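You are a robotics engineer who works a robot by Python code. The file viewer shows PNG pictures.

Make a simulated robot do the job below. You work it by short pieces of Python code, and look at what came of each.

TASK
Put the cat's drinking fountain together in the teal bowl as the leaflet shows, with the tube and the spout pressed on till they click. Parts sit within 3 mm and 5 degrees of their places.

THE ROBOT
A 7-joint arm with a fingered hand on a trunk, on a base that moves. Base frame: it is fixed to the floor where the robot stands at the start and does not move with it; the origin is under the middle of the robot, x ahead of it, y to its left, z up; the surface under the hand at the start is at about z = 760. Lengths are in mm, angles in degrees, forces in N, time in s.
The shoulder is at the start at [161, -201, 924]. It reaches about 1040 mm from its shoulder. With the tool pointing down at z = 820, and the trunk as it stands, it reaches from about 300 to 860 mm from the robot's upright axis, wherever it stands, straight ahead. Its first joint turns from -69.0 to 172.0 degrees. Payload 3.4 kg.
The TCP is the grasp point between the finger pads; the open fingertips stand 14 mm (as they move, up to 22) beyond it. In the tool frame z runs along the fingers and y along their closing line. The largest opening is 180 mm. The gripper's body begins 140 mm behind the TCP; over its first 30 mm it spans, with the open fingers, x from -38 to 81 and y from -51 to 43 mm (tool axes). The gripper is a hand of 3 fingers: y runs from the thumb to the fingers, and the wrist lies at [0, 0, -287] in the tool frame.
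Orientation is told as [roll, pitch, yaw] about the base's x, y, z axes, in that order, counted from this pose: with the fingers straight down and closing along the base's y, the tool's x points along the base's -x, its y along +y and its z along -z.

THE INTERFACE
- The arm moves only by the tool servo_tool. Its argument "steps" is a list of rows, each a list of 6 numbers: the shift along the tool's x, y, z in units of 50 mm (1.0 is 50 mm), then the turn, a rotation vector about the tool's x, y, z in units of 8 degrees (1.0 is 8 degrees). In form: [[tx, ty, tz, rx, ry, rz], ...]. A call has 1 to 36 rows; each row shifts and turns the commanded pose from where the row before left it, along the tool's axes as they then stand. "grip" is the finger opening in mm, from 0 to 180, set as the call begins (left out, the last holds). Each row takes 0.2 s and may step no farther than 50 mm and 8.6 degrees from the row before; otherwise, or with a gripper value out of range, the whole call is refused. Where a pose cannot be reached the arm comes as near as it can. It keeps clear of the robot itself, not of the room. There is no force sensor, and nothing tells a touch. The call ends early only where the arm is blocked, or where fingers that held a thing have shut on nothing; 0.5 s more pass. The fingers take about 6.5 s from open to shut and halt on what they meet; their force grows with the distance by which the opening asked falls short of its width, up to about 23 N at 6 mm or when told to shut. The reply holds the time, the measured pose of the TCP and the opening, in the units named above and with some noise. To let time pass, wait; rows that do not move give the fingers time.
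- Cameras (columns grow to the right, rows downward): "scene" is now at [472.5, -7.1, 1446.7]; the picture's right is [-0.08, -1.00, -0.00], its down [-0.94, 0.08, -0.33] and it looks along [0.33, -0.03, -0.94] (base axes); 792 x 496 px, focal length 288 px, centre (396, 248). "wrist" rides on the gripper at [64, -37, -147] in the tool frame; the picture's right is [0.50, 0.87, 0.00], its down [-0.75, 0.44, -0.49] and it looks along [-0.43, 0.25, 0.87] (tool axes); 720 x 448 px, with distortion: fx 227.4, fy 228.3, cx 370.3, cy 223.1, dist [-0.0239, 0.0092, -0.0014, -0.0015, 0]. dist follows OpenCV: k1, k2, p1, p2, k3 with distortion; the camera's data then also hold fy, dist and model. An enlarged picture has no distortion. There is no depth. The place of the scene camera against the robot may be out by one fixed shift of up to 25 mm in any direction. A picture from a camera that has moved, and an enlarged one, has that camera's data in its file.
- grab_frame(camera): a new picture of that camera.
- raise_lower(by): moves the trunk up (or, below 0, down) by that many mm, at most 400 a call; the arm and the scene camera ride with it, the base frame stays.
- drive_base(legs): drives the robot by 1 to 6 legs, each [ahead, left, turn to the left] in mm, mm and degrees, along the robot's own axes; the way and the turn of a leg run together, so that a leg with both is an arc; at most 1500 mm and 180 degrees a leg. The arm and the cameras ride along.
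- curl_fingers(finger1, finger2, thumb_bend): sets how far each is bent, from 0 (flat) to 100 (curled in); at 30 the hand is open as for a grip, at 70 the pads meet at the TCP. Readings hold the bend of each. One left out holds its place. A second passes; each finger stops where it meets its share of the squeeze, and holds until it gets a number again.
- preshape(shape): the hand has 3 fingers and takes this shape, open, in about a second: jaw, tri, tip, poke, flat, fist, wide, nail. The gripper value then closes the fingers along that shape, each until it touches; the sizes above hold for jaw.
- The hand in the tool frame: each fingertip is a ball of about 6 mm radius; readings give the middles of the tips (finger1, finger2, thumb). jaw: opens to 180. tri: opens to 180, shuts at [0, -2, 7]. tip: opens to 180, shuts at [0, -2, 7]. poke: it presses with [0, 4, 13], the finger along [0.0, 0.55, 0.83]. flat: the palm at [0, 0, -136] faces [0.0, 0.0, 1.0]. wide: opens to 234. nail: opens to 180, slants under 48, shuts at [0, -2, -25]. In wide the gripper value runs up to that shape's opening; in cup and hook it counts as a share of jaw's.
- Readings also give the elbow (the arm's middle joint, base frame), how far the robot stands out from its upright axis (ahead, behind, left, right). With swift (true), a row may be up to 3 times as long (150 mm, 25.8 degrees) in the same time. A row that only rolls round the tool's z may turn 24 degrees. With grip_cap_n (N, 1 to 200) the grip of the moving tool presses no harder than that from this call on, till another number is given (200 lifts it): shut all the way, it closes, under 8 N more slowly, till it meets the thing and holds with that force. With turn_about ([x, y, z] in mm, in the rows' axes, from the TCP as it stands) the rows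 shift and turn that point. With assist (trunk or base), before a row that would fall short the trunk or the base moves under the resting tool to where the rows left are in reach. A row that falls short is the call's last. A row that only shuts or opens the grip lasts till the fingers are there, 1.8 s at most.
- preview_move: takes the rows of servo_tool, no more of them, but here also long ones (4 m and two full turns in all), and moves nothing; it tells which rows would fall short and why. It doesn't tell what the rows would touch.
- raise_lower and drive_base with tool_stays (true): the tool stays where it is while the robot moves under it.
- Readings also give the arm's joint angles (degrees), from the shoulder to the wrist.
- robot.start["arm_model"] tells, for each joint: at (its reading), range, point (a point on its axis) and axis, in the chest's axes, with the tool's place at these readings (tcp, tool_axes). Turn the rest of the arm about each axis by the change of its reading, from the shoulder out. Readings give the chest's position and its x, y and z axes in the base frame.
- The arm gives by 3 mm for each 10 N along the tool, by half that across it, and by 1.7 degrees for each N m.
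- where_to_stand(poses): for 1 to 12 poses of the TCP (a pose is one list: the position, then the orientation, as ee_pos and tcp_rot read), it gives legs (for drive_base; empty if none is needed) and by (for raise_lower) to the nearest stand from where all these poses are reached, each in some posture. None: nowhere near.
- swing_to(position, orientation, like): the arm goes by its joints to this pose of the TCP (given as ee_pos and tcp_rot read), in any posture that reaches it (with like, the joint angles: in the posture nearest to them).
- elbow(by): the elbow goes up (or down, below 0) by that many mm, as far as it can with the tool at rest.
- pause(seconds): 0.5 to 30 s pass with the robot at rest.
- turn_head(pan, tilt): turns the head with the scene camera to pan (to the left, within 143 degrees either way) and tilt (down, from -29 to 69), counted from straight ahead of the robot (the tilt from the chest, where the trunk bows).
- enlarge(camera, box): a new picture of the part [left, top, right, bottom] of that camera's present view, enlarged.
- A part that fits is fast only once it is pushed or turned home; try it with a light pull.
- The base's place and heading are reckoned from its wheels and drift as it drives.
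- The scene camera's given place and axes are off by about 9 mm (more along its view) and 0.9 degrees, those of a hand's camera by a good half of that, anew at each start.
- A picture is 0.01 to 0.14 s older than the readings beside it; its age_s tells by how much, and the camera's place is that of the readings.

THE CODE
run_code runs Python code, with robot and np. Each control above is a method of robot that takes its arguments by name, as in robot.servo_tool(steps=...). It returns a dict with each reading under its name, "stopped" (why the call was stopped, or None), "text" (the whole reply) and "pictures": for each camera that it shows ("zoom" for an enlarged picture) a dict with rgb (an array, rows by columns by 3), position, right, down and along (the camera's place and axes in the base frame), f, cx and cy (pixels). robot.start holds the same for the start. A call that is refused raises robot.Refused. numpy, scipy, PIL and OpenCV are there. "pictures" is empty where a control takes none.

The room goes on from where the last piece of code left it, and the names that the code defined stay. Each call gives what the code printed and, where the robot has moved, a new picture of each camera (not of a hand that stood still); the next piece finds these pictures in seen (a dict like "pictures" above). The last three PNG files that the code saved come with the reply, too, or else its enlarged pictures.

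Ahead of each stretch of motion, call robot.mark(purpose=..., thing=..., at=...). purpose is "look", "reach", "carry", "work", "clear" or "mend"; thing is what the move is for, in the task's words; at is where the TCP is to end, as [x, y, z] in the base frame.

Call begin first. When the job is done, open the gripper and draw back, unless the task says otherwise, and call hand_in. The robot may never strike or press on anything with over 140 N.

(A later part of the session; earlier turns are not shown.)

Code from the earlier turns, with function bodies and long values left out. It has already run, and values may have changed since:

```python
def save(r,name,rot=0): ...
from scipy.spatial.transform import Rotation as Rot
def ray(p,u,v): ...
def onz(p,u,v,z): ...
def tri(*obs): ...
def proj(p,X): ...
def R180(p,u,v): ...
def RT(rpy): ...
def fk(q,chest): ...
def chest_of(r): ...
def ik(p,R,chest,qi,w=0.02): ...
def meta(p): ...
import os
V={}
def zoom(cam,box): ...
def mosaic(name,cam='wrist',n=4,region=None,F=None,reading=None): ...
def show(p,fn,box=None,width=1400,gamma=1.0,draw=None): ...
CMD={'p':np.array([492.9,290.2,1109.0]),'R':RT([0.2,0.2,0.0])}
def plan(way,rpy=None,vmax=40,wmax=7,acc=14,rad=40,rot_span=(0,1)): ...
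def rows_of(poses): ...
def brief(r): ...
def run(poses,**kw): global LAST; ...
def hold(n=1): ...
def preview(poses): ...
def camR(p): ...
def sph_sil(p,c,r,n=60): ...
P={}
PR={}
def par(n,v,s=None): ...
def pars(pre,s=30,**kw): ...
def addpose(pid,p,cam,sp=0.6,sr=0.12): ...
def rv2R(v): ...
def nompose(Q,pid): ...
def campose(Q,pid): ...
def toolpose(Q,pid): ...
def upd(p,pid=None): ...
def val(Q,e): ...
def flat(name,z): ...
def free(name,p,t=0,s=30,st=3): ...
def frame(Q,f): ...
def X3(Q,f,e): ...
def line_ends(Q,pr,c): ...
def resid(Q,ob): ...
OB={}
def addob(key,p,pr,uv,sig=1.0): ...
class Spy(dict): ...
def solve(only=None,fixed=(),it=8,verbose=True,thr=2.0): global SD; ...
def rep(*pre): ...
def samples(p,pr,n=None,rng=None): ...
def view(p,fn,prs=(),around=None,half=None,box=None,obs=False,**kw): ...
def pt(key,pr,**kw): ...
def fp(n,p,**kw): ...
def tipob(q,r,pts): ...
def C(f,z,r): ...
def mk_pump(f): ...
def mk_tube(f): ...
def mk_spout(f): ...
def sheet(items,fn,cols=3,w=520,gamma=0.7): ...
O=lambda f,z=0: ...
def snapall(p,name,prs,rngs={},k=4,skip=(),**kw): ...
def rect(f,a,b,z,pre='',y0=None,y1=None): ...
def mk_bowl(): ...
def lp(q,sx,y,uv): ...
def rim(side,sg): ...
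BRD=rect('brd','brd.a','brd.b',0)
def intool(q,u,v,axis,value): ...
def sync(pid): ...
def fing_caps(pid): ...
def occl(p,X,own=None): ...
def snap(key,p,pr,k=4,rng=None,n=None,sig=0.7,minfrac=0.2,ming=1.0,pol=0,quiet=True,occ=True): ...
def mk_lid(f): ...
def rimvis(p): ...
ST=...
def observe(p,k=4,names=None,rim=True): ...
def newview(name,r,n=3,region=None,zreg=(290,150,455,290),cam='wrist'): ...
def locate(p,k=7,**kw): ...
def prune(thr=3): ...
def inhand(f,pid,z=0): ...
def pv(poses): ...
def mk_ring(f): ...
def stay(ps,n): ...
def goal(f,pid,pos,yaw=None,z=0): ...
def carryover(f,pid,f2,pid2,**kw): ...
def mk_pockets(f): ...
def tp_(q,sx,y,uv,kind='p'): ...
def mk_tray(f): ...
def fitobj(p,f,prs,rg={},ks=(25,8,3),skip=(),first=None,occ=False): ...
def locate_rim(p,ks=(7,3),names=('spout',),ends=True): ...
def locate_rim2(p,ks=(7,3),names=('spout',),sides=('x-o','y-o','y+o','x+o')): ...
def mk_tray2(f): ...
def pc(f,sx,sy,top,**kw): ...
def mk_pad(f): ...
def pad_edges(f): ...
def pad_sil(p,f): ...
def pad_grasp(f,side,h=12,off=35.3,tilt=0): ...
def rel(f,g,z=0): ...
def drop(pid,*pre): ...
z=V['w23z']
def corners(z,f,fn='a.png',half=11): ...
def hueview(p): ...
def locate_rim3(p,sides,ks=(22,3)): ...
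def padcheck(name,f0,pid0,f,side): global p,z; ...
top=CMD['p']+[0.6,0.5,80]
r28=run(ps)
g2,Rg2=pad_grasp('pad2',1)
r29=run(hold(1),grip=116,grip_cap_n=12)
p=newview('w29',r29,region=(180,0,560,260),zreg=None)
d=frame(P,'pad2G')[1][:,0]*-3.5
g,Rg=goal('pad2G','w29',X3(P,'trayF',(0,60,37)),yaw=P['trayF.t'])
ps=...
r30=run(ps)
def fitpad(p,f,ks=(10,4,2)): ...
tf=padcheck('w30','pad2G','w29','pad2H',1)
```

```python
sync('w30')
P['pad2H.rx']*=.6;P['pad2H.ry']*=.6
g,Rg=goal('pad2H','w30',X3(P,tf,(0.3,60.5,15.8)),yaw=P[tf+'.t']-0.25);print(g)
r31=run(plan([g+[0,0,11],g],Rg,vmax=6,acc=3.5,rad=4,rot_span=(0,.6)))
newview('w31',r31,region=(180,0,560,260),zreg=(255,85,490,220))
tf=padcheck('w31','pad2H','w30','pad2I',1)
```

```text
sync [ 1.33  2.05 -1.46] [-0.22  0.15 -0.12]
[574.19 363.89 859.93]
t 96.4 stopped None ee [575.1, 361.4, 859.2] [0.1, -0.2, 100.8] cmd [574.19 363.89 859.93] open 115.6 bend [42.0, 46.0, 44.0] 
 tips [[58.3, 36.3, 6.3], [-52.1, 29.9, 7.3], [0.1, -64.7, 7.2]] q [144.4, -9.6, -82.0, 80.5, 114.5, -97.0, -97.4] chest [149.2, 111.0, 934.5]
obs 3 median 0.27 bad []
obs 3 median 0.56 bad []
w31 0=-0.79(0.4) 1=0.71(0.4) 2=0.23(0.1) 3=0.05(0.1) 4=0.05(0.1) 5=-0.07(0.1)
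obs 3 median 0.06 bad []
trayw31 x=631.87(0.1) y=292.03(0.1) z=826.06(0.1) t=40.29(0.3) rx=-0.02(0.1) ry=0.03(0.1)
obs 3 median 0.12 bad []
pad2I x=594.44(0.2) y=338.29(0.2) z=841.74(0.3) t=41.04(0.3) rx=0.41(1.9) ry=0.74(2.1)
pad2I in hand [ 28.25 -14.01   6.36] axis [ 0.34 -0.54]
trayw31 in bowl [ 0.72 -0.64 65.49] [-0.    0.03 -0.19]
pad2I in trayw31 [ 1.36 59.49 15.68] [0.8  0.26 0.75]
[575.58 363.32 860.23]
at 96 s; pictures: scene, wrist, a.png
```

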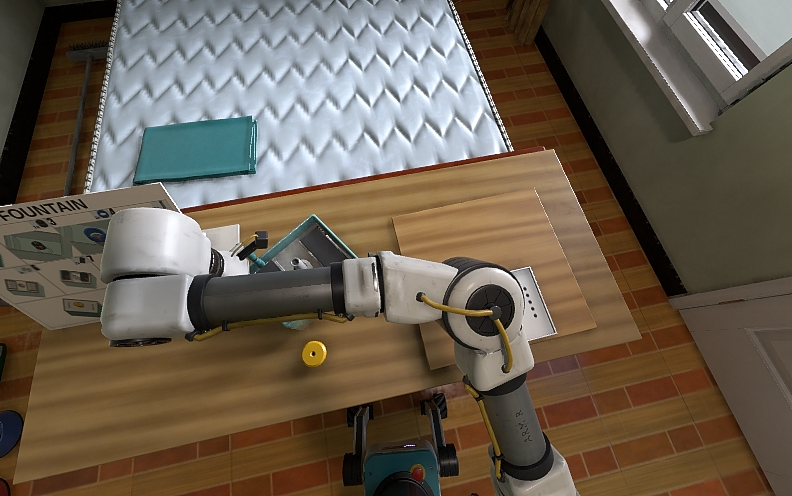

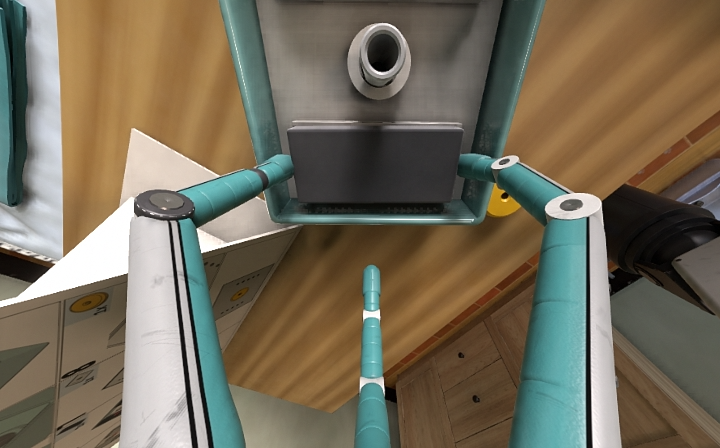

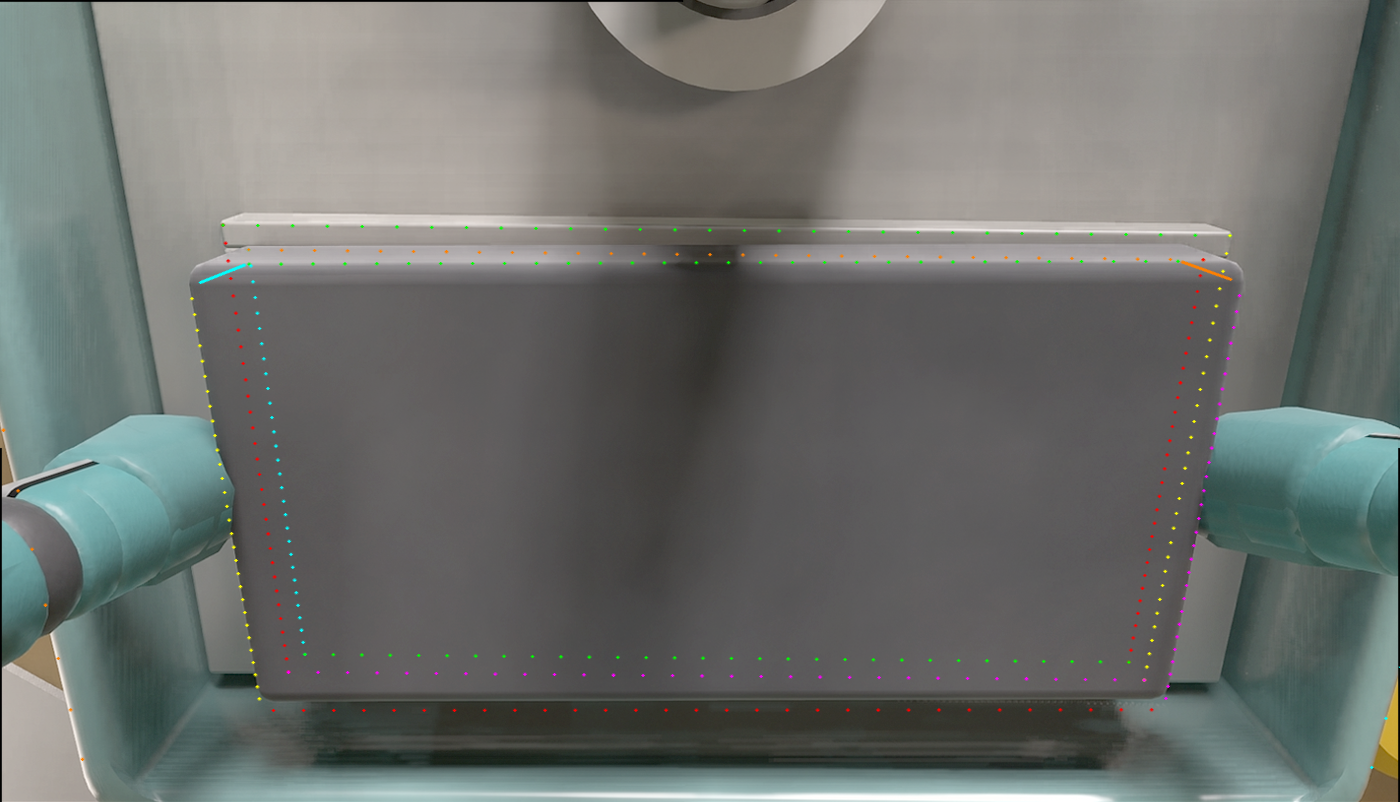

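```python
q=view(z,'dat/x.png',width=1400);os.remove('dat/x.png')
sil=pad_sil(z,'pad2I');print(sil.keys())
addob('pad2I.011',q,sil['011'],[(280,699),(1150,698)],2);addob('pad2I.0-1-1',q,sil['0-1-1'],[(250,247),(1175,244)],2)
solve(only=['pad2I.']);rel('pad2I',tf);inhand('pad2I','w31',12)
sync('w31')
o,R=frame(P,tf);A=rv2R([0,0,-0.45]);pc_=O('pad2I')
g=pc_+A@(CMD['p']-pc_)+R@[-1.5,2.1,-9.2];Rg=A@CMD['R']
r32=run(plan([g+[0,0,8.6],g],Rg,vmax=2.2,acc=1.6,rad=1,rot_span=(0,.4)))
newview('w32',r32,region=(180,0,560,260),zreg=(255,85,490,220))
tf=padcheck('w32','pad2I','w31','pad2J',1);rel('pad2J','bowl')
```

```text
dict_keys(['011', '0-1-1', '111', '1-11', '21-1', '2-1-1'])
obs 4 median 0.3 bad []
pad2I in trayw31 [ 1.38 57.78 15.8 ] [0.43 0.2  0.75]
pad2I in hand [ 29.66 -14.82   6.23] axis [ 0.06 -0.3 ]
sync [ 1.38 -0.57  0.29] [ 0.22  0.04 -0.25]
t 98.0 stopped None ee [572.6, 363.7, 854.0] [0.0, -0.2, 100.8] cmd [573.28 364.1  851.03] open 115.9 bend [42.0, 46.0, 45.0] 
 tips [[59.9, 36.3, 7.2], [-52.9, 29.7, 7.4], [0.1, -64.7, 7.2]] q [143.9, -9.7, -82.2, 81.4, 114.1, -96.4, -96.7] chest [149.1, 110.9, 934.5]
obs 3 median 0.3 bad []
obs 3 median 0.49 bad []
w32 0=-0.31(0.4) 1=0.66(0.4) 2=-0.88(0.1) 3=0.03(0.1) 4=0.03(0.1) 5=-0.08(0.1)
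obs 3 median 0.32 bad []
trayw32 x=631.78(0.1) y=292.67(0.1) z=826.13(0.1) t=40.41(0.3) rx=-0.03(0.1) ry=0.03(0.1)
obs 4 median 0.4 bad []
pad2J x=592.67(0.1) y=338.42(0.2) z=835.79(0.3) t=40.77(0.3) rx=3.44(1.3) ry=1.33(1.2)
pad2J in hand [ 30.17 -14.32   5.66] axis [ 3.49 -0.62]
trayw32 in bowl [ 1.07 -0.09 65.55] [-0.    0.04 -0.08]
pad2J in trayw32 [-0.13 60.19  9.66] [ 3.48 -1.27  0.33]
[573.25 364.65 853.51]
pad2J in bowl [ 1.03 60.1  75.21] [ 3.47 -1.23  0.25]
at 98 s; pictures: scene, wrist, a.png
```

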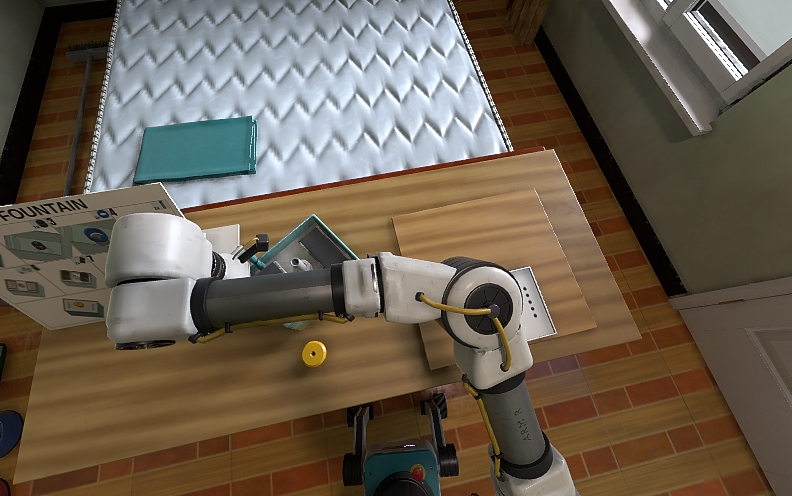

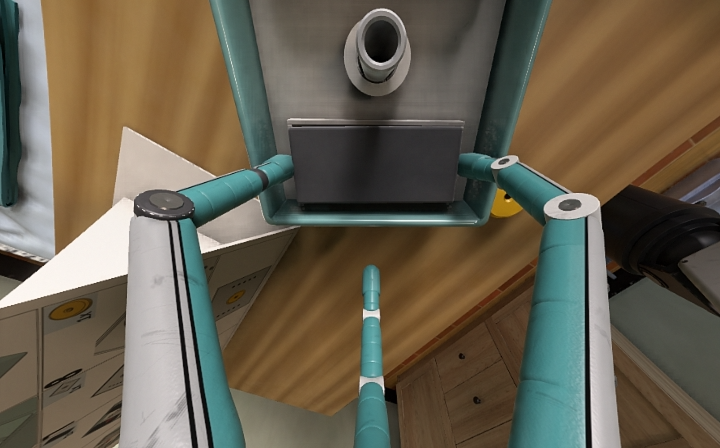

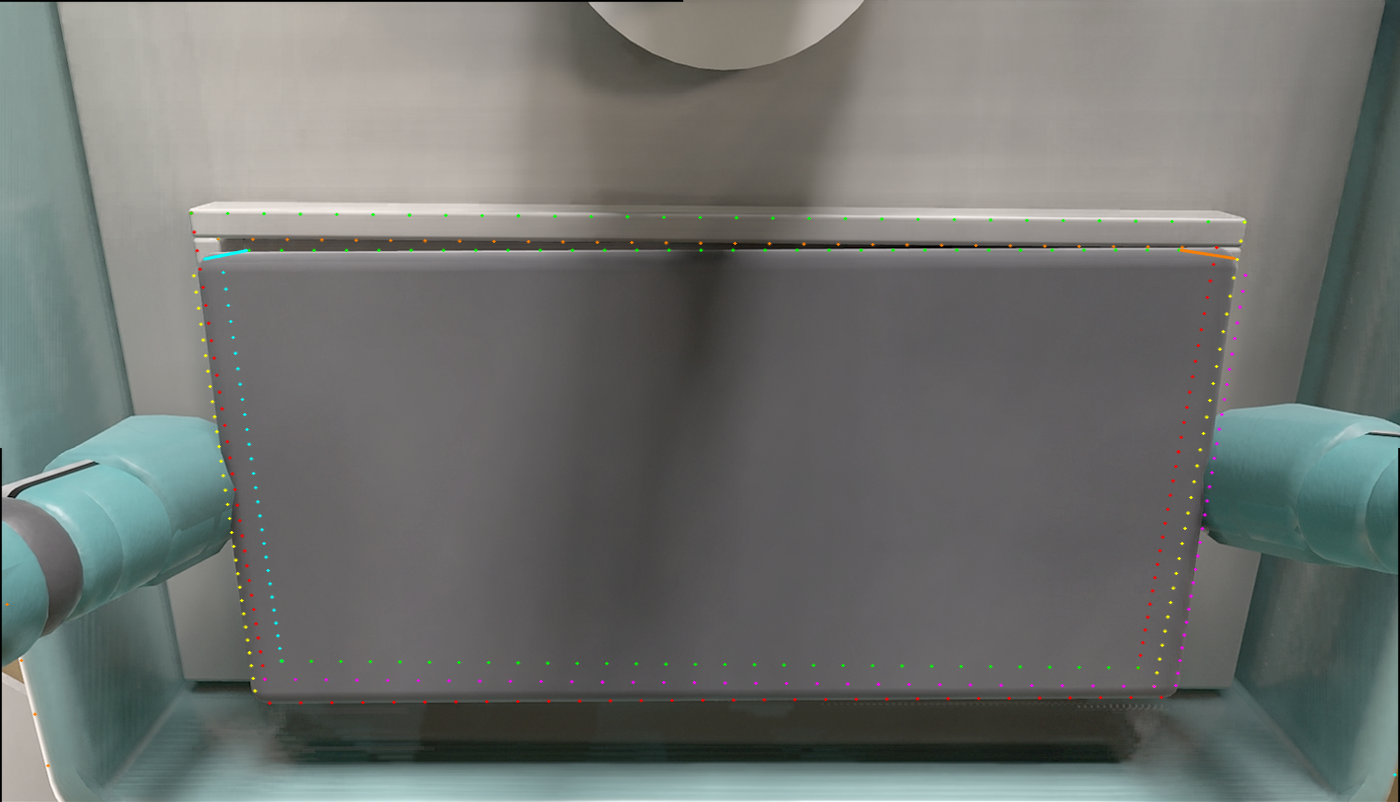

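```python
par('pad2J.rx',5,10);par('pad2J.ry',4,10)
solve(only=['pad2J.'],fixed=['pad2J.r'],verbose=False)
def pad_edge(p,f,name):
    cen=proj(p,O(f,P['Pa.h']/2))[0]
    for n,a,b,f1,f2 in pad_edges(f):
        if n==name:
            best=[]
            for sg in(1,-1):
                pr=('cyl',f,a,b,'Pa.r',sg);uv=proj(p,np.array(line_ends(P,pr,p['position'])));t=uv[1]-uv[0];w=cen-uv[0];best.append((abs(t[0]*w[1]-t[1]*w[0])/np.linalg.norm(t),pr))
            return max(best,key=lambda x:x[0])[1]
drop('w32','pad2J')
q=view(z,'dat/x.png',width=1400);os.remove('dat/x.png')
E={n:pad_edge(z,'pad2J',n) for n in['011','0-11','111','1-11']}
for n,uv in[('011',[(280,702),(1150,697)]),('0-11',[(230,253),(1200,249)]),('111',[(199,275),(251,685)]),('1-11',[(1237,275),(1178,680)])]: addob('pad2J.'+n,q,E[n],uv,2)
solve(only=['pad2J.']);snapall(z,'pad2J',E,k=3,sig=1.5,occ=False);solve(only=['pad2J.']);rel('pad2J',tf)
def padcorn(f,tf):
    o,R=frame(P,tf)
    for sx in(1,-1):
        for sy in(-1,1): print(sx,sy,'bottom',R.T@(X3(P,f,(54*sx,24*sy,0))-o),'top',R.T@(X3(P,f,(54*sx,24*sy,18))-o))
padcorn('pad2J',tf)
qs=sheet([(z,E,X3(P,'pad2J',(sx*50,sy*23,14)),14) for sy in(-1,1) for sx in(1,-1)],'a.png',cols=2,w=700,gamma=0.6)
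```

```text
obs 4 median 0.52 bad []
obs 4 median 0.65 bad []
pad2J in trayw32 [ 0.03 61.17  9.47] [ 9.17 -1.28  0.49]
1 -1 bottom [54.31 37.94  6.85] top [53.93 35.07 24.62]
1 1 bottom [53.73 85.32 14.49] top [53.36 82.45 32.26]
-1 -1 bottom [-53.66  37.01   4.45] top [-54.04  34.14  22.21]
-1 1 bottom [-54.24  84.4   12.09] top [-54.61  81.53  29.86]
at 98 s; pictures: a.png
```

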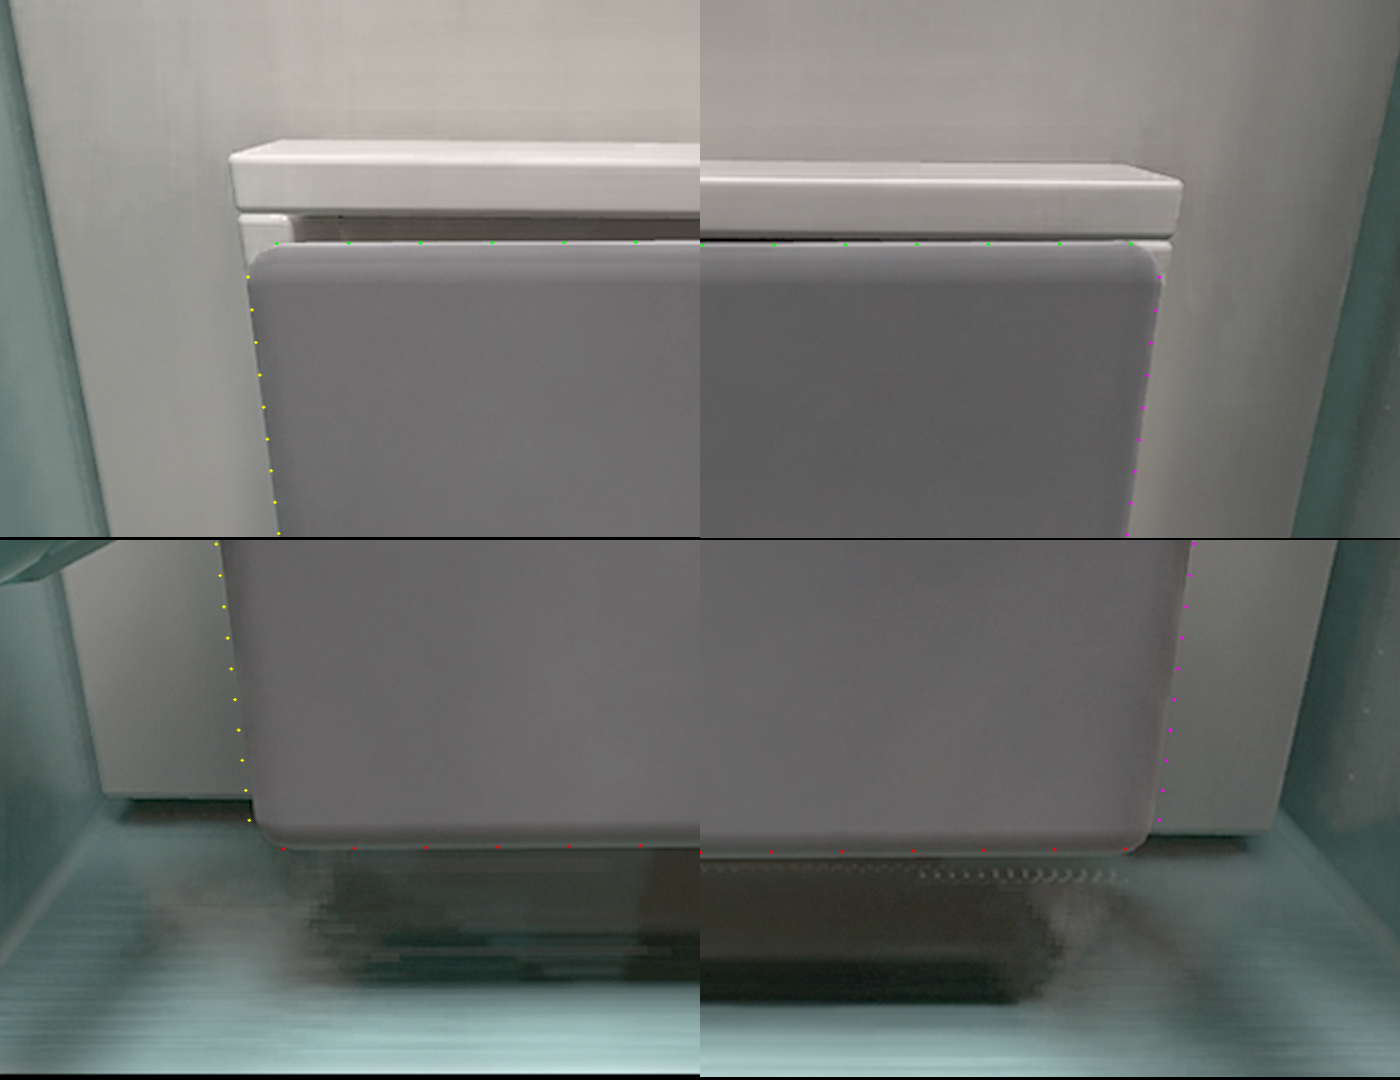

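```python
o,R=frame(P,tf);A=rv2R([0,0,-0.7]);pc_=O('pad2J')
g=pc_+A@(CMD['p']-pc_)+R@[-0.3,-1.7,-0.5];Rg=A@CMD['R']
robot.mark(purpose='mend',thing='second filter pad',at=list(g))
r33=run(plan([CMD['p']+[0,0,3.2],g+[0,0,3.7],g],Rg,vmax=1.6,acc=1.5,rad=1,rot_span=(0.2,.6)))
for k in('x','y','t'): P['trayF.'+k]=P[tf+'.'+k]
newview('w33',r33,region=(180,0,560,260),zreg=(255,85,490,220))
tf=padcheck('w33','pad2J','w32','pad2K',1);rel('pad2K','bowl');padcorn('pad2K',tf)
```

```text
t 100.0 stopped None ee [573.6, 362.0, 851.9] [0.2, -0.4, 100.1] cmd [574.46 362.84 850.53] open 117.2 bend [42.0, 46.0, 44.0] 
 tips [[59.0, 36.7, 6.6], [-50.8, 30.0, 7.9], [0.1, -64.7, 7.2]] q [144.7, -9.2, -83.1, 81.7, 115.0, -95.6, -96.3] chest [149.7, 110.5, 933.0]
obs 3 median 0.27 bad []
obs 3 median 0.41 bad []
w33 0=-0.69(0.4) 1=-0.91(0.4) 2=-0.35(0.1) 3=-0.04(0.1) 4=0.05(0.1) 5=-0.05(0.1)
obs 3 median 0.6 bad []
trayw33 x=631.06(0.1) y=291.73(0.1) z=826.18(0.1) t=39.99(0.3) rx=-0.02(0.1) ry=0.03(0.1)
obs 5 median 0.32 bad []
pad2K x=592.97(0.1) y=336.35(0.1) z=834.04(0.3) t=39.84(0.2) rx=3.64(0.9) ry=3.42(1.0)
pad2K in hand [ 29.94 -14.25   6.17] axis [ 3.99 -2.73]
trayw33 in bowl [-0.09 -0.34 65.61] [-0.    0.04 -0.49]
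pad2K in trayw33 [-0.51 58.67  7.86] [ 4.98  0.26 -0.14]
[574.47 362.59 852.25]
pad2K in bowl [-0.09 58.33 73.47] [ 4.98  0.29 -0.63]
1 -1 bottom [53.42 34.63  5.54] top [53.5  33.07 23.47]
1 1 bottom [53.55 82.45  9.7 ] top [53.63 80.89 27.64]
-1 -1 bottom [-54.58  34.89   6.02] top [-54.5   33.33  23.95]
-1 1 bottom [-54.45  82.71  10.19] top [-54.37  81.15  28.12]
at 100 s; pictures: scene, wrist, a.png
```

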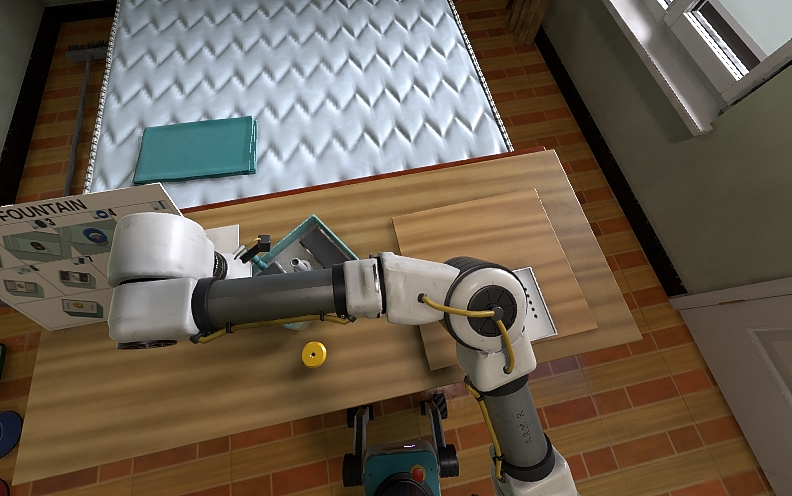

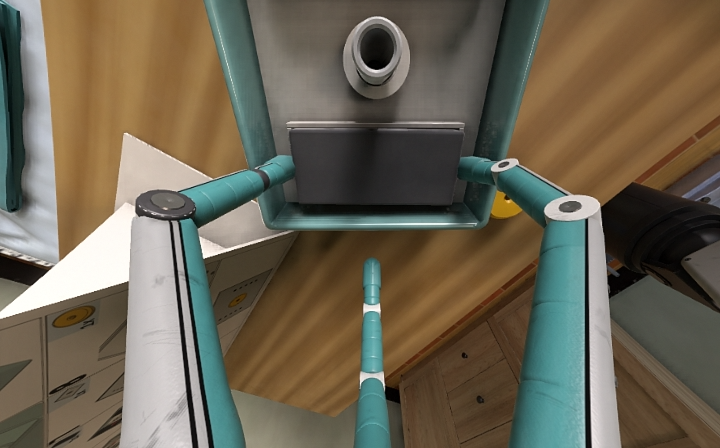

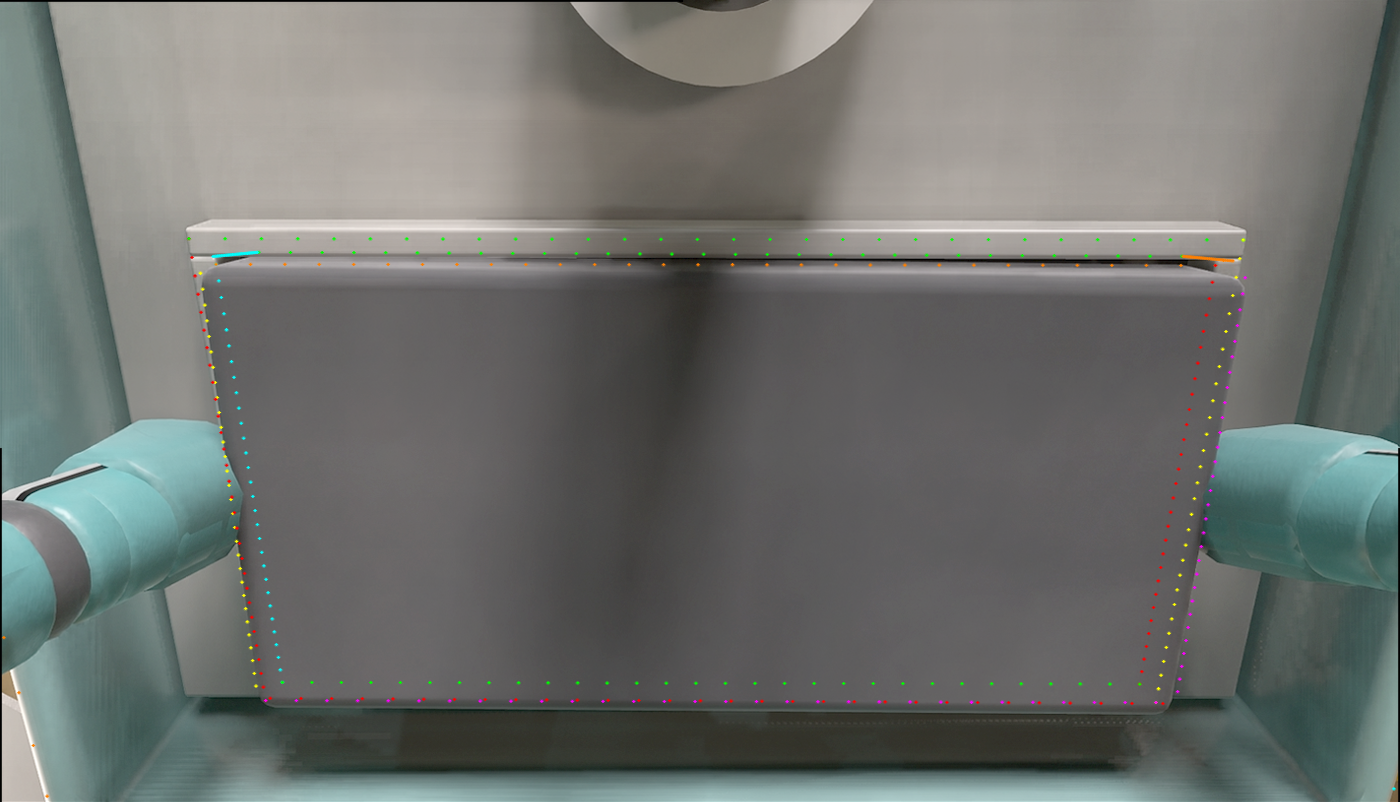

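```python
robot.mark(purpose='clear',thing='second filter pad',at=list(CMD['p']+[0,0,70]))
r34=run(hold(1),grip=133)
newview('w34',r34,region=(180,0,560,260),zreg=(255,85,490,220))
p=V['w34'];z=V['w34z']
for i in range(3): par(f'w34.{i}',0,1.0)
locate_rim3(p,('x-o','x+o','y+o'))
q=view(z,'a.png',width=1400,gamma=0.6)
```

```text
t 101.2 stopped None ee [573.6, 361.8, 851.9] [0.2, -0.4, 100.0] cmd [574.46 362.84 850.53] open 133.5 bend [40.0, 41.0, 41.0] 
 tips [[63.8, 38.2, 7.6], [-62.4, 36.3, 8.2], [0.1, -72.0, 7.0]] q [144.7, -9.2, -83.1, 81.7, 115.0, -95.6, -96.3] chest [149.7, 110.5, 933.0]
obs 3 median 0.29 bad []
obs 3 median 0.46 bad []
w34 0=-0.79(0.4) 1=-0.90(0.4) 2=-0.28(0.1) 3=-0.02(0.1) 4=0.06(0.1) 5=-0.05(0.1)
at 101 s; pictures: scene, wrist, a.png
```

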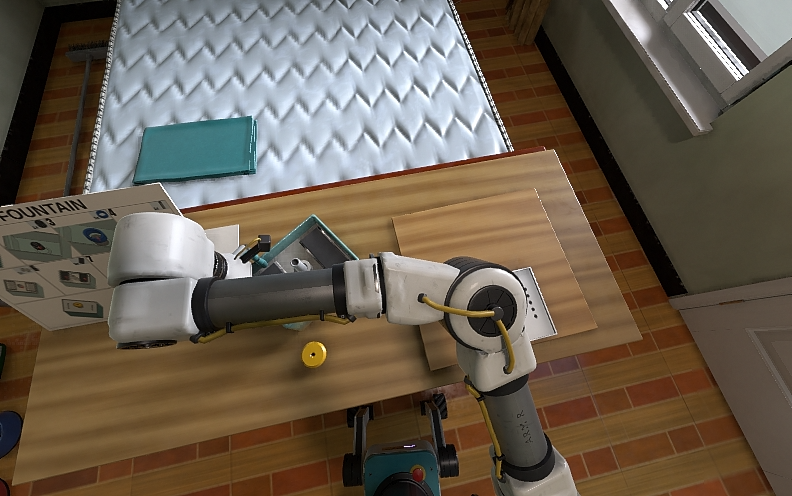

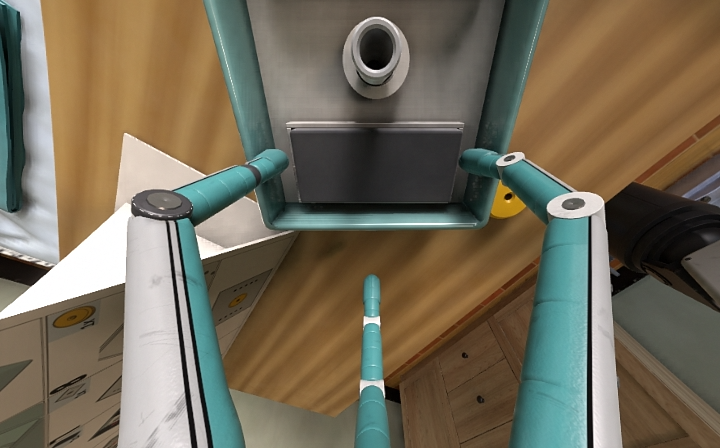

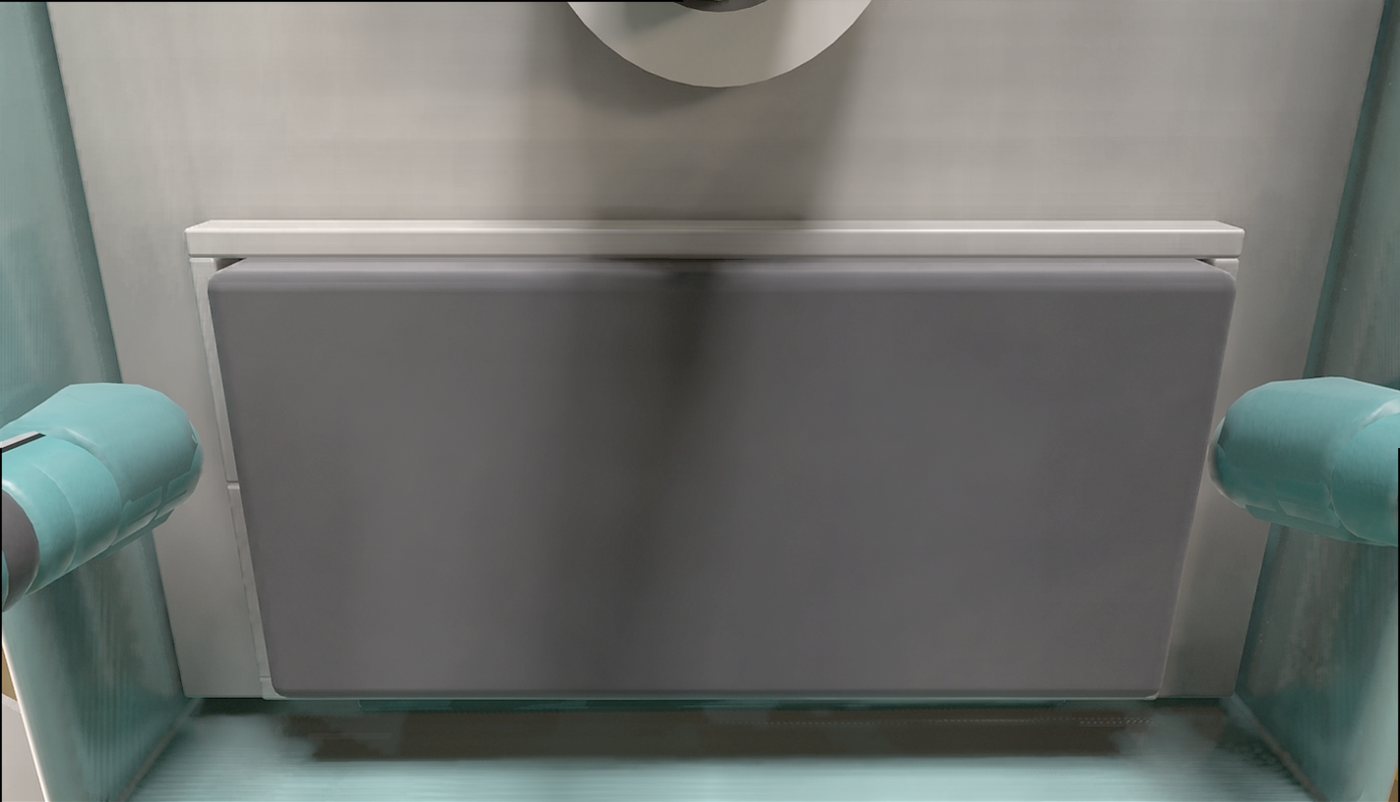

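```python
tf='trayw34';free(tf,O('trayF'),t=P['trayF.t'],st=0.1,s=3);PR[tf+'.z']=(826,0.2)
addob(tf+'.c1',q,('p',tf,('T.px','T.py0','T.ph')),(185,231),1);addob(tf+'.c2',q,('p',tf,('-T.px','T.py0','T.ph')),(1244,232),1)
addob(tf+'.c3',q,('p',tf,('T.a','T.b','T.h')),(185,696),1);addob(tf+'.c4',q,('p',tf,('-T.a','T.b','T.h')),(1234,697),1)
solve(only=[tf]);rel(tf,'bowl')
free('pad2S',X3(P,tf,(-0.7,59.4,4)),t=P[tf+'.t']);E={n:pad_edge(z,'pad2S',n) for n in['011','111','1-11']}
snapall(z,'pad2S',E,k=4,sig=1.5,occ=False);solve(only=['pad2S']);rel('pad2S',tf);rel('pad2S','bowl')
sync('w34')
x,y=P['lid.x'],P['lid.y']
top=CMD['p']+[-0.6,-0.5,95]
ps=plan([top,[560,170,945],[x,y,900],[x,y,826]],[0,0,-21.2],rad=[30,80,60],vmax=40,acc=11,wmax=8.4,rot_span=(.2,.97))
assert pv(ps);print(len(ps));print(np.array([a for a,b in ps])[:8])
```

```text
obs 4 median 0.67 bad []
trayw34 in bowl [-0.2  -1.07 65.72] [ 0.1   0.02 -0.51]
obs 3 median 0.05 bad []
pad2S in trayw34 [-0.56 59.7   4.16] [-0.61 -0.51 -0.16]
pad2S in bowl [-0.23 58.63 69.99] [-0.5  -0.49 -0.67]
sync [-0.05 -0.37  1.81] [ 0.01 -0.11  0.29]
24
[[574.37 362.44 858.39]
 [574.28 362.36 873.09]
 [574.13 362.24 896.43]
 [573.85 360.92 927.77]
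 [572.13 338.64 946.6 ]
 [569.88 307.3  946.67]
 [567.62 275.95 946.29]
 [565.35 244.59 945.89]]
at 101 s; pictures: scene, wrist
```

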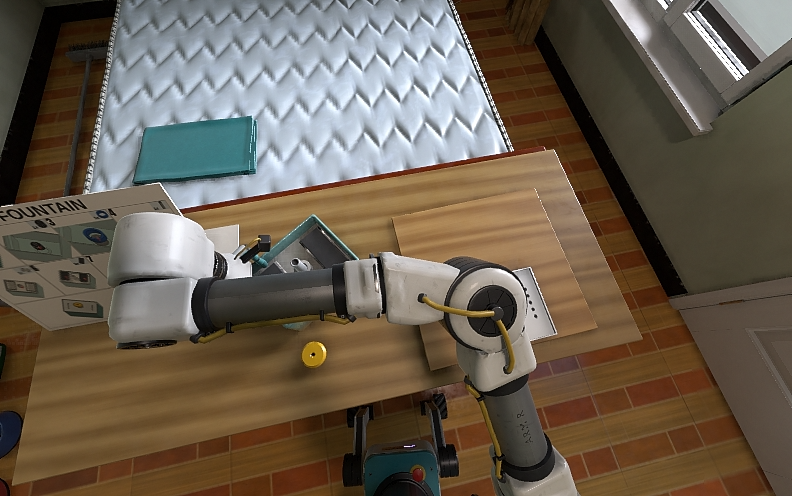

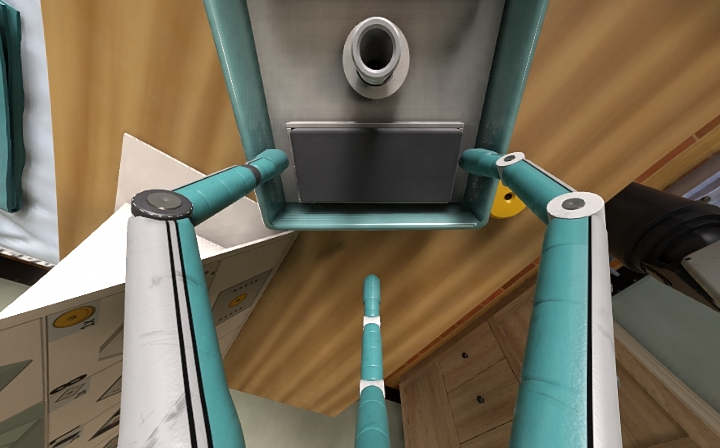

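```python
run(plan([CMD['p']+[-0.7,-0.6,38]],vmax=20,acc=11))
ps=plan([CMD['p']+[0,0,52],[560,170,942],[x,y,900],[x,y,822]],[0,0,-21.2],rad=[35,80,60],vmax=42,acc=12,wmax=8.4,rot_span=(.08,1.0))
robot.mark(purpose='reach',thing='lid',at=[x,y,794])
r35=run(ps,grip=50)
p=newview('w35',r35,zreg=None);observe(p,7,names=['lid'],rim=False);drop('w35','lid.hi');solve(only=['w35.']);observe(p,3,names=['lid','spout']);drop('w35','lid.hi');solve(only=['w35.']);rep('w35');print(toolpose(P,'w35')[0])
s=newview('s35',r35,6,region=(235,205,370,335),zreg=None,cam='scene');locate(s,names=[])
free('pad1S',X3(P,tf,(0,-60,4)),t=P[tf+'.t'])
view(s,'a.png',list(pad_sil(s,'pad1S').values())+list(pad_sil(s,'pad2S').values())+[C(tf,'T.hh','T.ro')],around=O(tf,20),half=125,width=1300,gamma=0.75);
```

```text
t 103.4 stopped None ee [573.2, 359.8, 889.1] [0.2, -0.4, 100.0] cmd [573.71 361.87 890.34] open 132.6 bend [40.0, 41.0, 41.0] 
 tips [[63.9, 36.4, 7.1], [-62.4, 36.3, 8.2], [0.1, -72.0, 7.0]] q [146.7, -9.8, -80.0, 78.2, 116.3, -99.4, -97.3] chest [149.7, 110.5, 933.0]
t 108.8 stopped None ee [519.1, -149.5, 822.1] [0.1, -0.2, -21.1] cmd [ 519.18 -147.6   822.  ] open 50.3 bend [59.0, 59.0, 59.0] 
 tips [[26.2, 15.9, 6.6], [-27.4, 14.8, 6.9], [0.8, -32.1, 6.8]] q [155.0, 68.0, -93.3, 134.7, 120.8, -101.6, 0.5] chest [149.0, 106.8, 933.2]
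obs 11 median 0.26 bad [(('w35', 'lid.ox+'), 6.2)]
obs 12 median 0.23 bad []
w35 0=-0.21(0.2) 1=-0.03(0.2) 2=0.11(0.1) 3=0.05(0.0) 4=-0.03(0.1) 5=0.01(0.0)
[ 517.7  -148.69  822.36]
obs 4 median 0.75 bad []
s35 0=0.27(0.5) 1=0.30(0.5) 2=-0.29(0.5) 3=0.01(0.1) 4=-0.01(0.1) 5=-0.00(0.1)
at 109 s; pictures: scene, wrist, a.png
```

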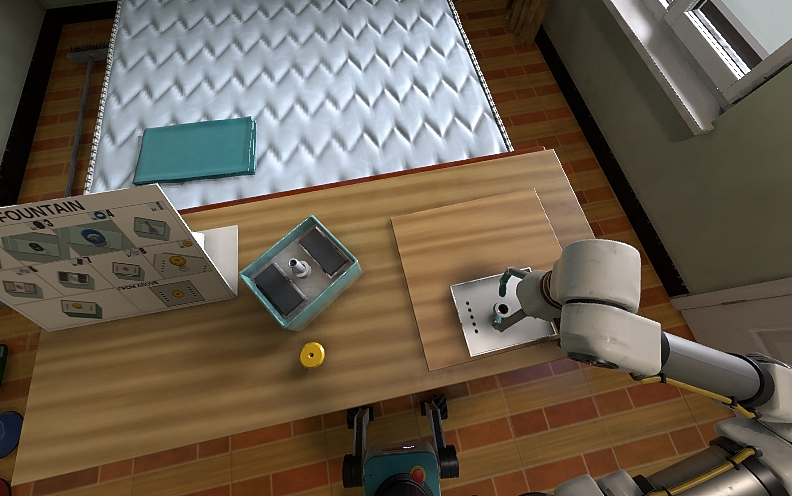

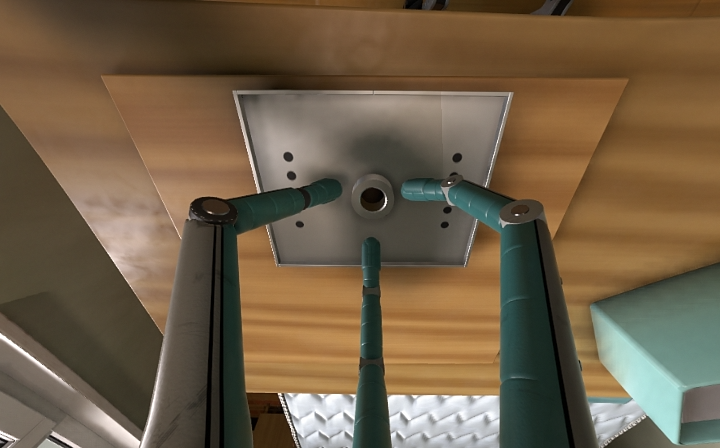

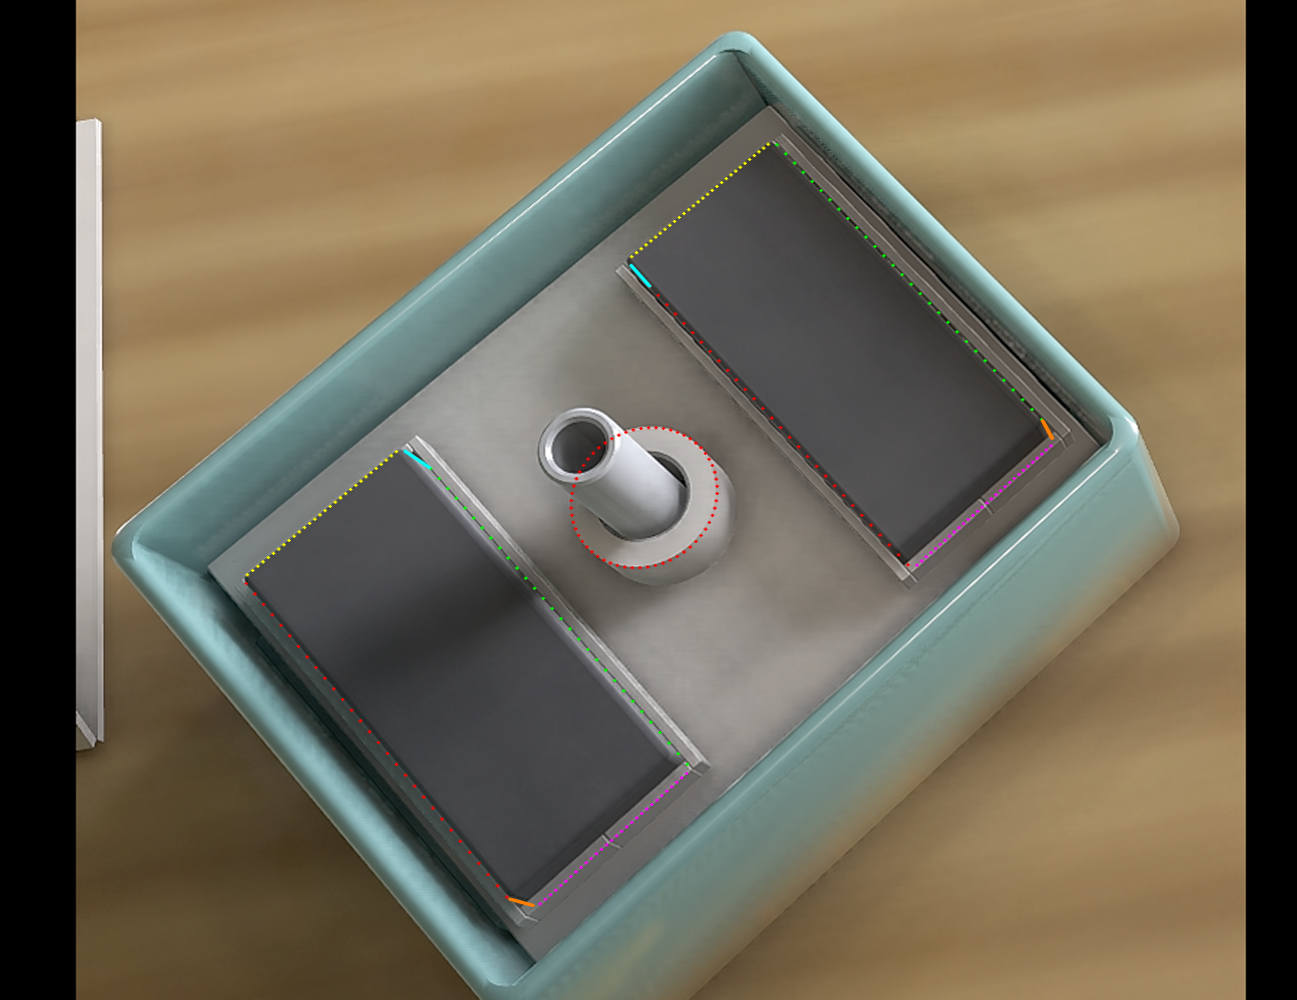

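```python
free('tubeU',[631.3,291.6,800.3],st=1);PR['tubeU.z']=(800.5,.5)
fitobj(s,'tubeU',{k:mk_tube('tubeU')[k] for k in['to','ti']},{'to':(100,260)},ks=(5,2))
fitobj(V['w34'],'tubeU',{k:mk_tube('tubeU')[k] for k in['to','ti']},ks=(10,3));print(O('tubeU',94));rel('tubeU','bowl',94)
sync('w35')
run(plan([[x,y-0.4,808],[x,y-0.4,793.8]],[0,0,-21.2],vmax=9,acc=5,rad=6))
r36=run(hold(1),grip=26,grip_cap_n=16)
LID=ST.pop('lid')
p=newview('w36',r36,zreg=None)
free('lidG',O('lid'),t=P['lid.t'],st=2)
def mk_lid2(f): return {k:v for k,v in mk_lid(f).items() if k!='hi'}
fitobj(p,'lidG',mk_lid2('lidG'),ks=(8,4,2),occ=True);inhand('lidG','w36');print(toolpose(P,'w36')[0])
view(p,'a.png',mk_lid('lidG'),around=O('lidG'),half=110,width=1000);
```

```text
obs 2 median 0.63 bad []
tubeU x=631.87(1.5) y=292.09(1.5) z=800.48(0.5) t=0.00(30.0) rx=-0.30(1.0) ry=-0.09(0.9)
obs 4 median 0.63 bad []
tubeU x=631.63(1.5) y=292.04(1.4) z=800.80(0.2) t=0.00(30.0) rx=-0.40(0.9) ry=-0.23(0.9)
[631.25 292.69 894.8 ]
tubeU in bowl [  0.68   0.27 134.23] [ -0.4   -0.23 -40.48]
sync [-1.48 -1.09  0.36] [ 0.01 -0.12  0.16]
t 110.2 stopped None ee [520.7, -147.5, 793.8] [0.0, -0.1, -21.6] cmd [ 519.18 -148.    793.8 ] open 50.3 bend [59.0, 59.0, 59.0] 
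 tips [[26.2, 15.9, 6.6], [-27.4, 14.8, 6.9], [0.8, -32.1, 6.8]] q [151.7, 68.8, -94.4, 136.8, 117.1, -99.2, 1.1] chest [149.0, 106.7, 933.2]
t 111.3 stopped None ee [520.2, -146.7, 793.2] [0.1, 0.0, -21.6] cmd [ 519.18 -148.    793.8 ] open 34.7 bend [64.0, 64.0, 62.0] 
 tips [[19.0, 11.4, 6.5], [-18.3, 10.7, 5.6], [0.3, -21.3, 6.2]] q [151.6, 68.8, -94.5, 136.8, 117.0, -99.2, 1.1] chest [149.0, 106.7, 933.2]
obs 11 median 0.32 bad []
lidG x=520.89(0.0) y=-147.18(0.1) z=767.78(0.1) t=8.73(0.0) rx=0.02(0.1) ry=-0.03(0.1)
lidG in hand [ 0.27 -0.61 25.11] axis [0.01 0.1 ]
[ 521.33 -146.77  792.9 ]
at 111 s; pictures: scene, wrist, a.png
```

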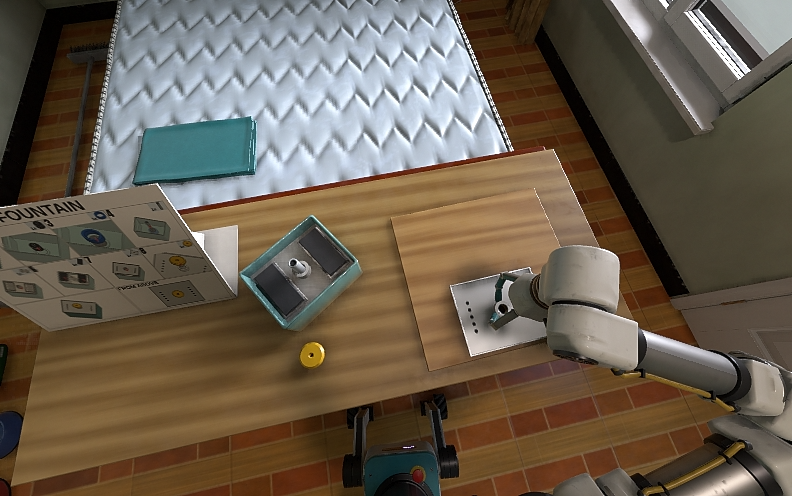

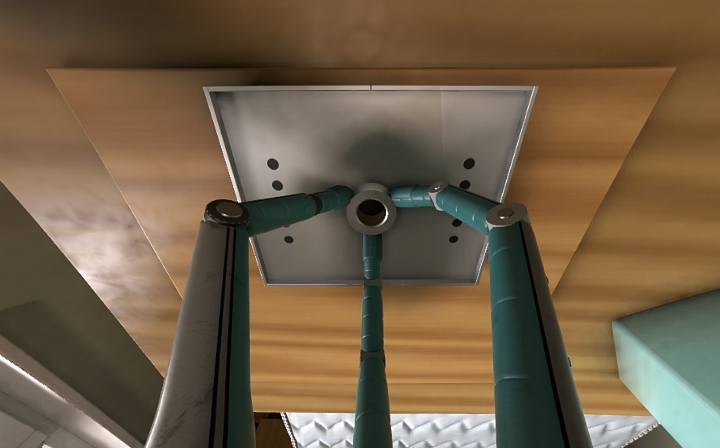

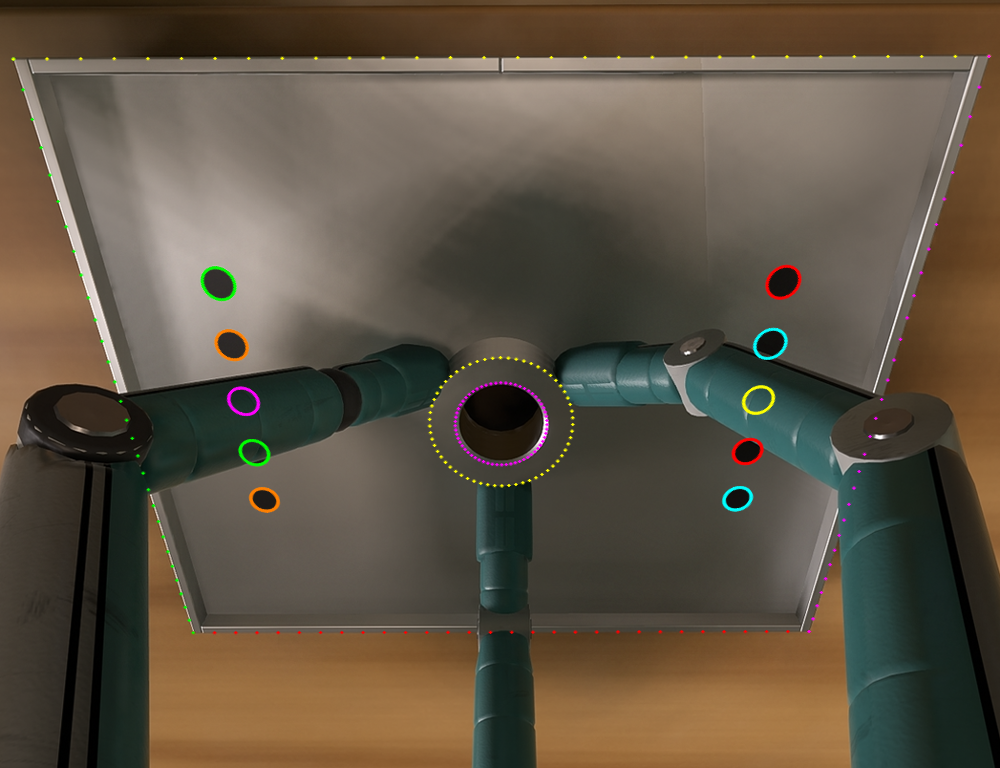

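```python
sync('w36')
g,Rg=goal('lidG','w36',[631,292.4,902],yaw=P['bowl.t']);print(g)
ps=plan([[CMD['p'][0],CMD['p'][1],890],[562,20,955],[g[0],g[1],952],g],Rg,rad=[60,80,24],vmax=38,acc=10,rot_span=(0.15,0.85))
assert pv(ps)
robot.mark(purpose='carry',thing='lid',at=[g[0],g[1],879])
r37=run(ps)
p=newview('w37',r37,zreg=(312,180,432,255));print(toolpose(P,'w37')[0])
# landmarks shared with the tray views
BE={'x+':BRD['x+'],'y+':('l','brd',('-brd.a','brd.bb',0),('brd.a','brd.bb',0))};par('brd.bb',P['brd.b'],2)
for v in['w17','w18','w19','w11','w12']: snapall(V[v],'brd',{'x+':BE['x+']},k=3)
for k in(7,3):
    observe(p,k,names=['spout'],rim=False);snapall(p,'brd',{'x+':BE['x+']},k=k);solve(only=['w37.'])
rep('w37');print([(k,round(float(np.median(resid(P,o))*o['f']),1)) for k,o in OB.items() if k[1]=='brd.x+'])
carryover('lidG','w36','lidH','w37')
fitobj(p,'lidH',mk_lid2('lidH'),ks=(8,4,2),occ=True);inhand('lidH','w37');rel('lidH','bowl')
sheet([(V['w37z'],[mk_tube('tubeU')['to'],mk_tube('tubeU')['ti'],C('lidH','L.hh','L.ro'),C('lidH',7,11)],O('lidH',14),22),(p,list(mk_spout('spout').values())+list(mk_lid2('lidH').values())+[BE['x+'],BE['y+']],X3(P,'bowl',(-67,-40,100)),170)],'a.png',cols=2,w=850);
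```

```text
sync [ 2.16  1.23 -0.9 ] [ 0.11 -0.06 -0.28]
[631.17 293.   927.11]
t 115.9 stopped None ee [626.7, 289.9, 928.4] [-0.3, 0.3, 10.1] cmd [631.17 293.   927.11] open 34.4 bend [64.0, 64.0, 62.0] 
 tips [[18.1, 10.9, 6.6], [-18.3, 10.7, 5.6], [0.2, -21.2, 6.6]] q [152.2, -3.2, -85.3, 74.1, 121.7, -101.0, -18.4] chest [149.4, 111.2, 932.2]
[628.65 291.45 928.7 ]
obs 3 median 0.2 bad []
obs 3 median 0.33 bad []
w37 0=-0.21(0.4) 1=-0.03(0.4) 2=-0.21(0.4) 3=0.02(0.1) 4=0.09(0.1) 5=-0.05(0.1)
[(('w17', 'brd.x+'), -2.0), (('w18', 'brd.x+'), -0.3), (('w11', 'brd.x+'), -0.5), (('w12', 'brd.x+'), -0.0), (('w37', 'brd.x+'), -0.5)]
obs 11 median 0.03 bad []
lidH x=628.39(0.0) y=290.53(0.0) z=903.13(0.1) t=39.01(0.0) rx=-1.18(0.1) ry=-0.08(0.1)
lidH in hand [-0.15 -0.82 25.29] axis [0.27 0.97]
lidH in bowl [ -2.9    0.47 142.55] [-0.96  0.68 -1.48]
at 116 s; pictures: scene, wrist, a.png
```

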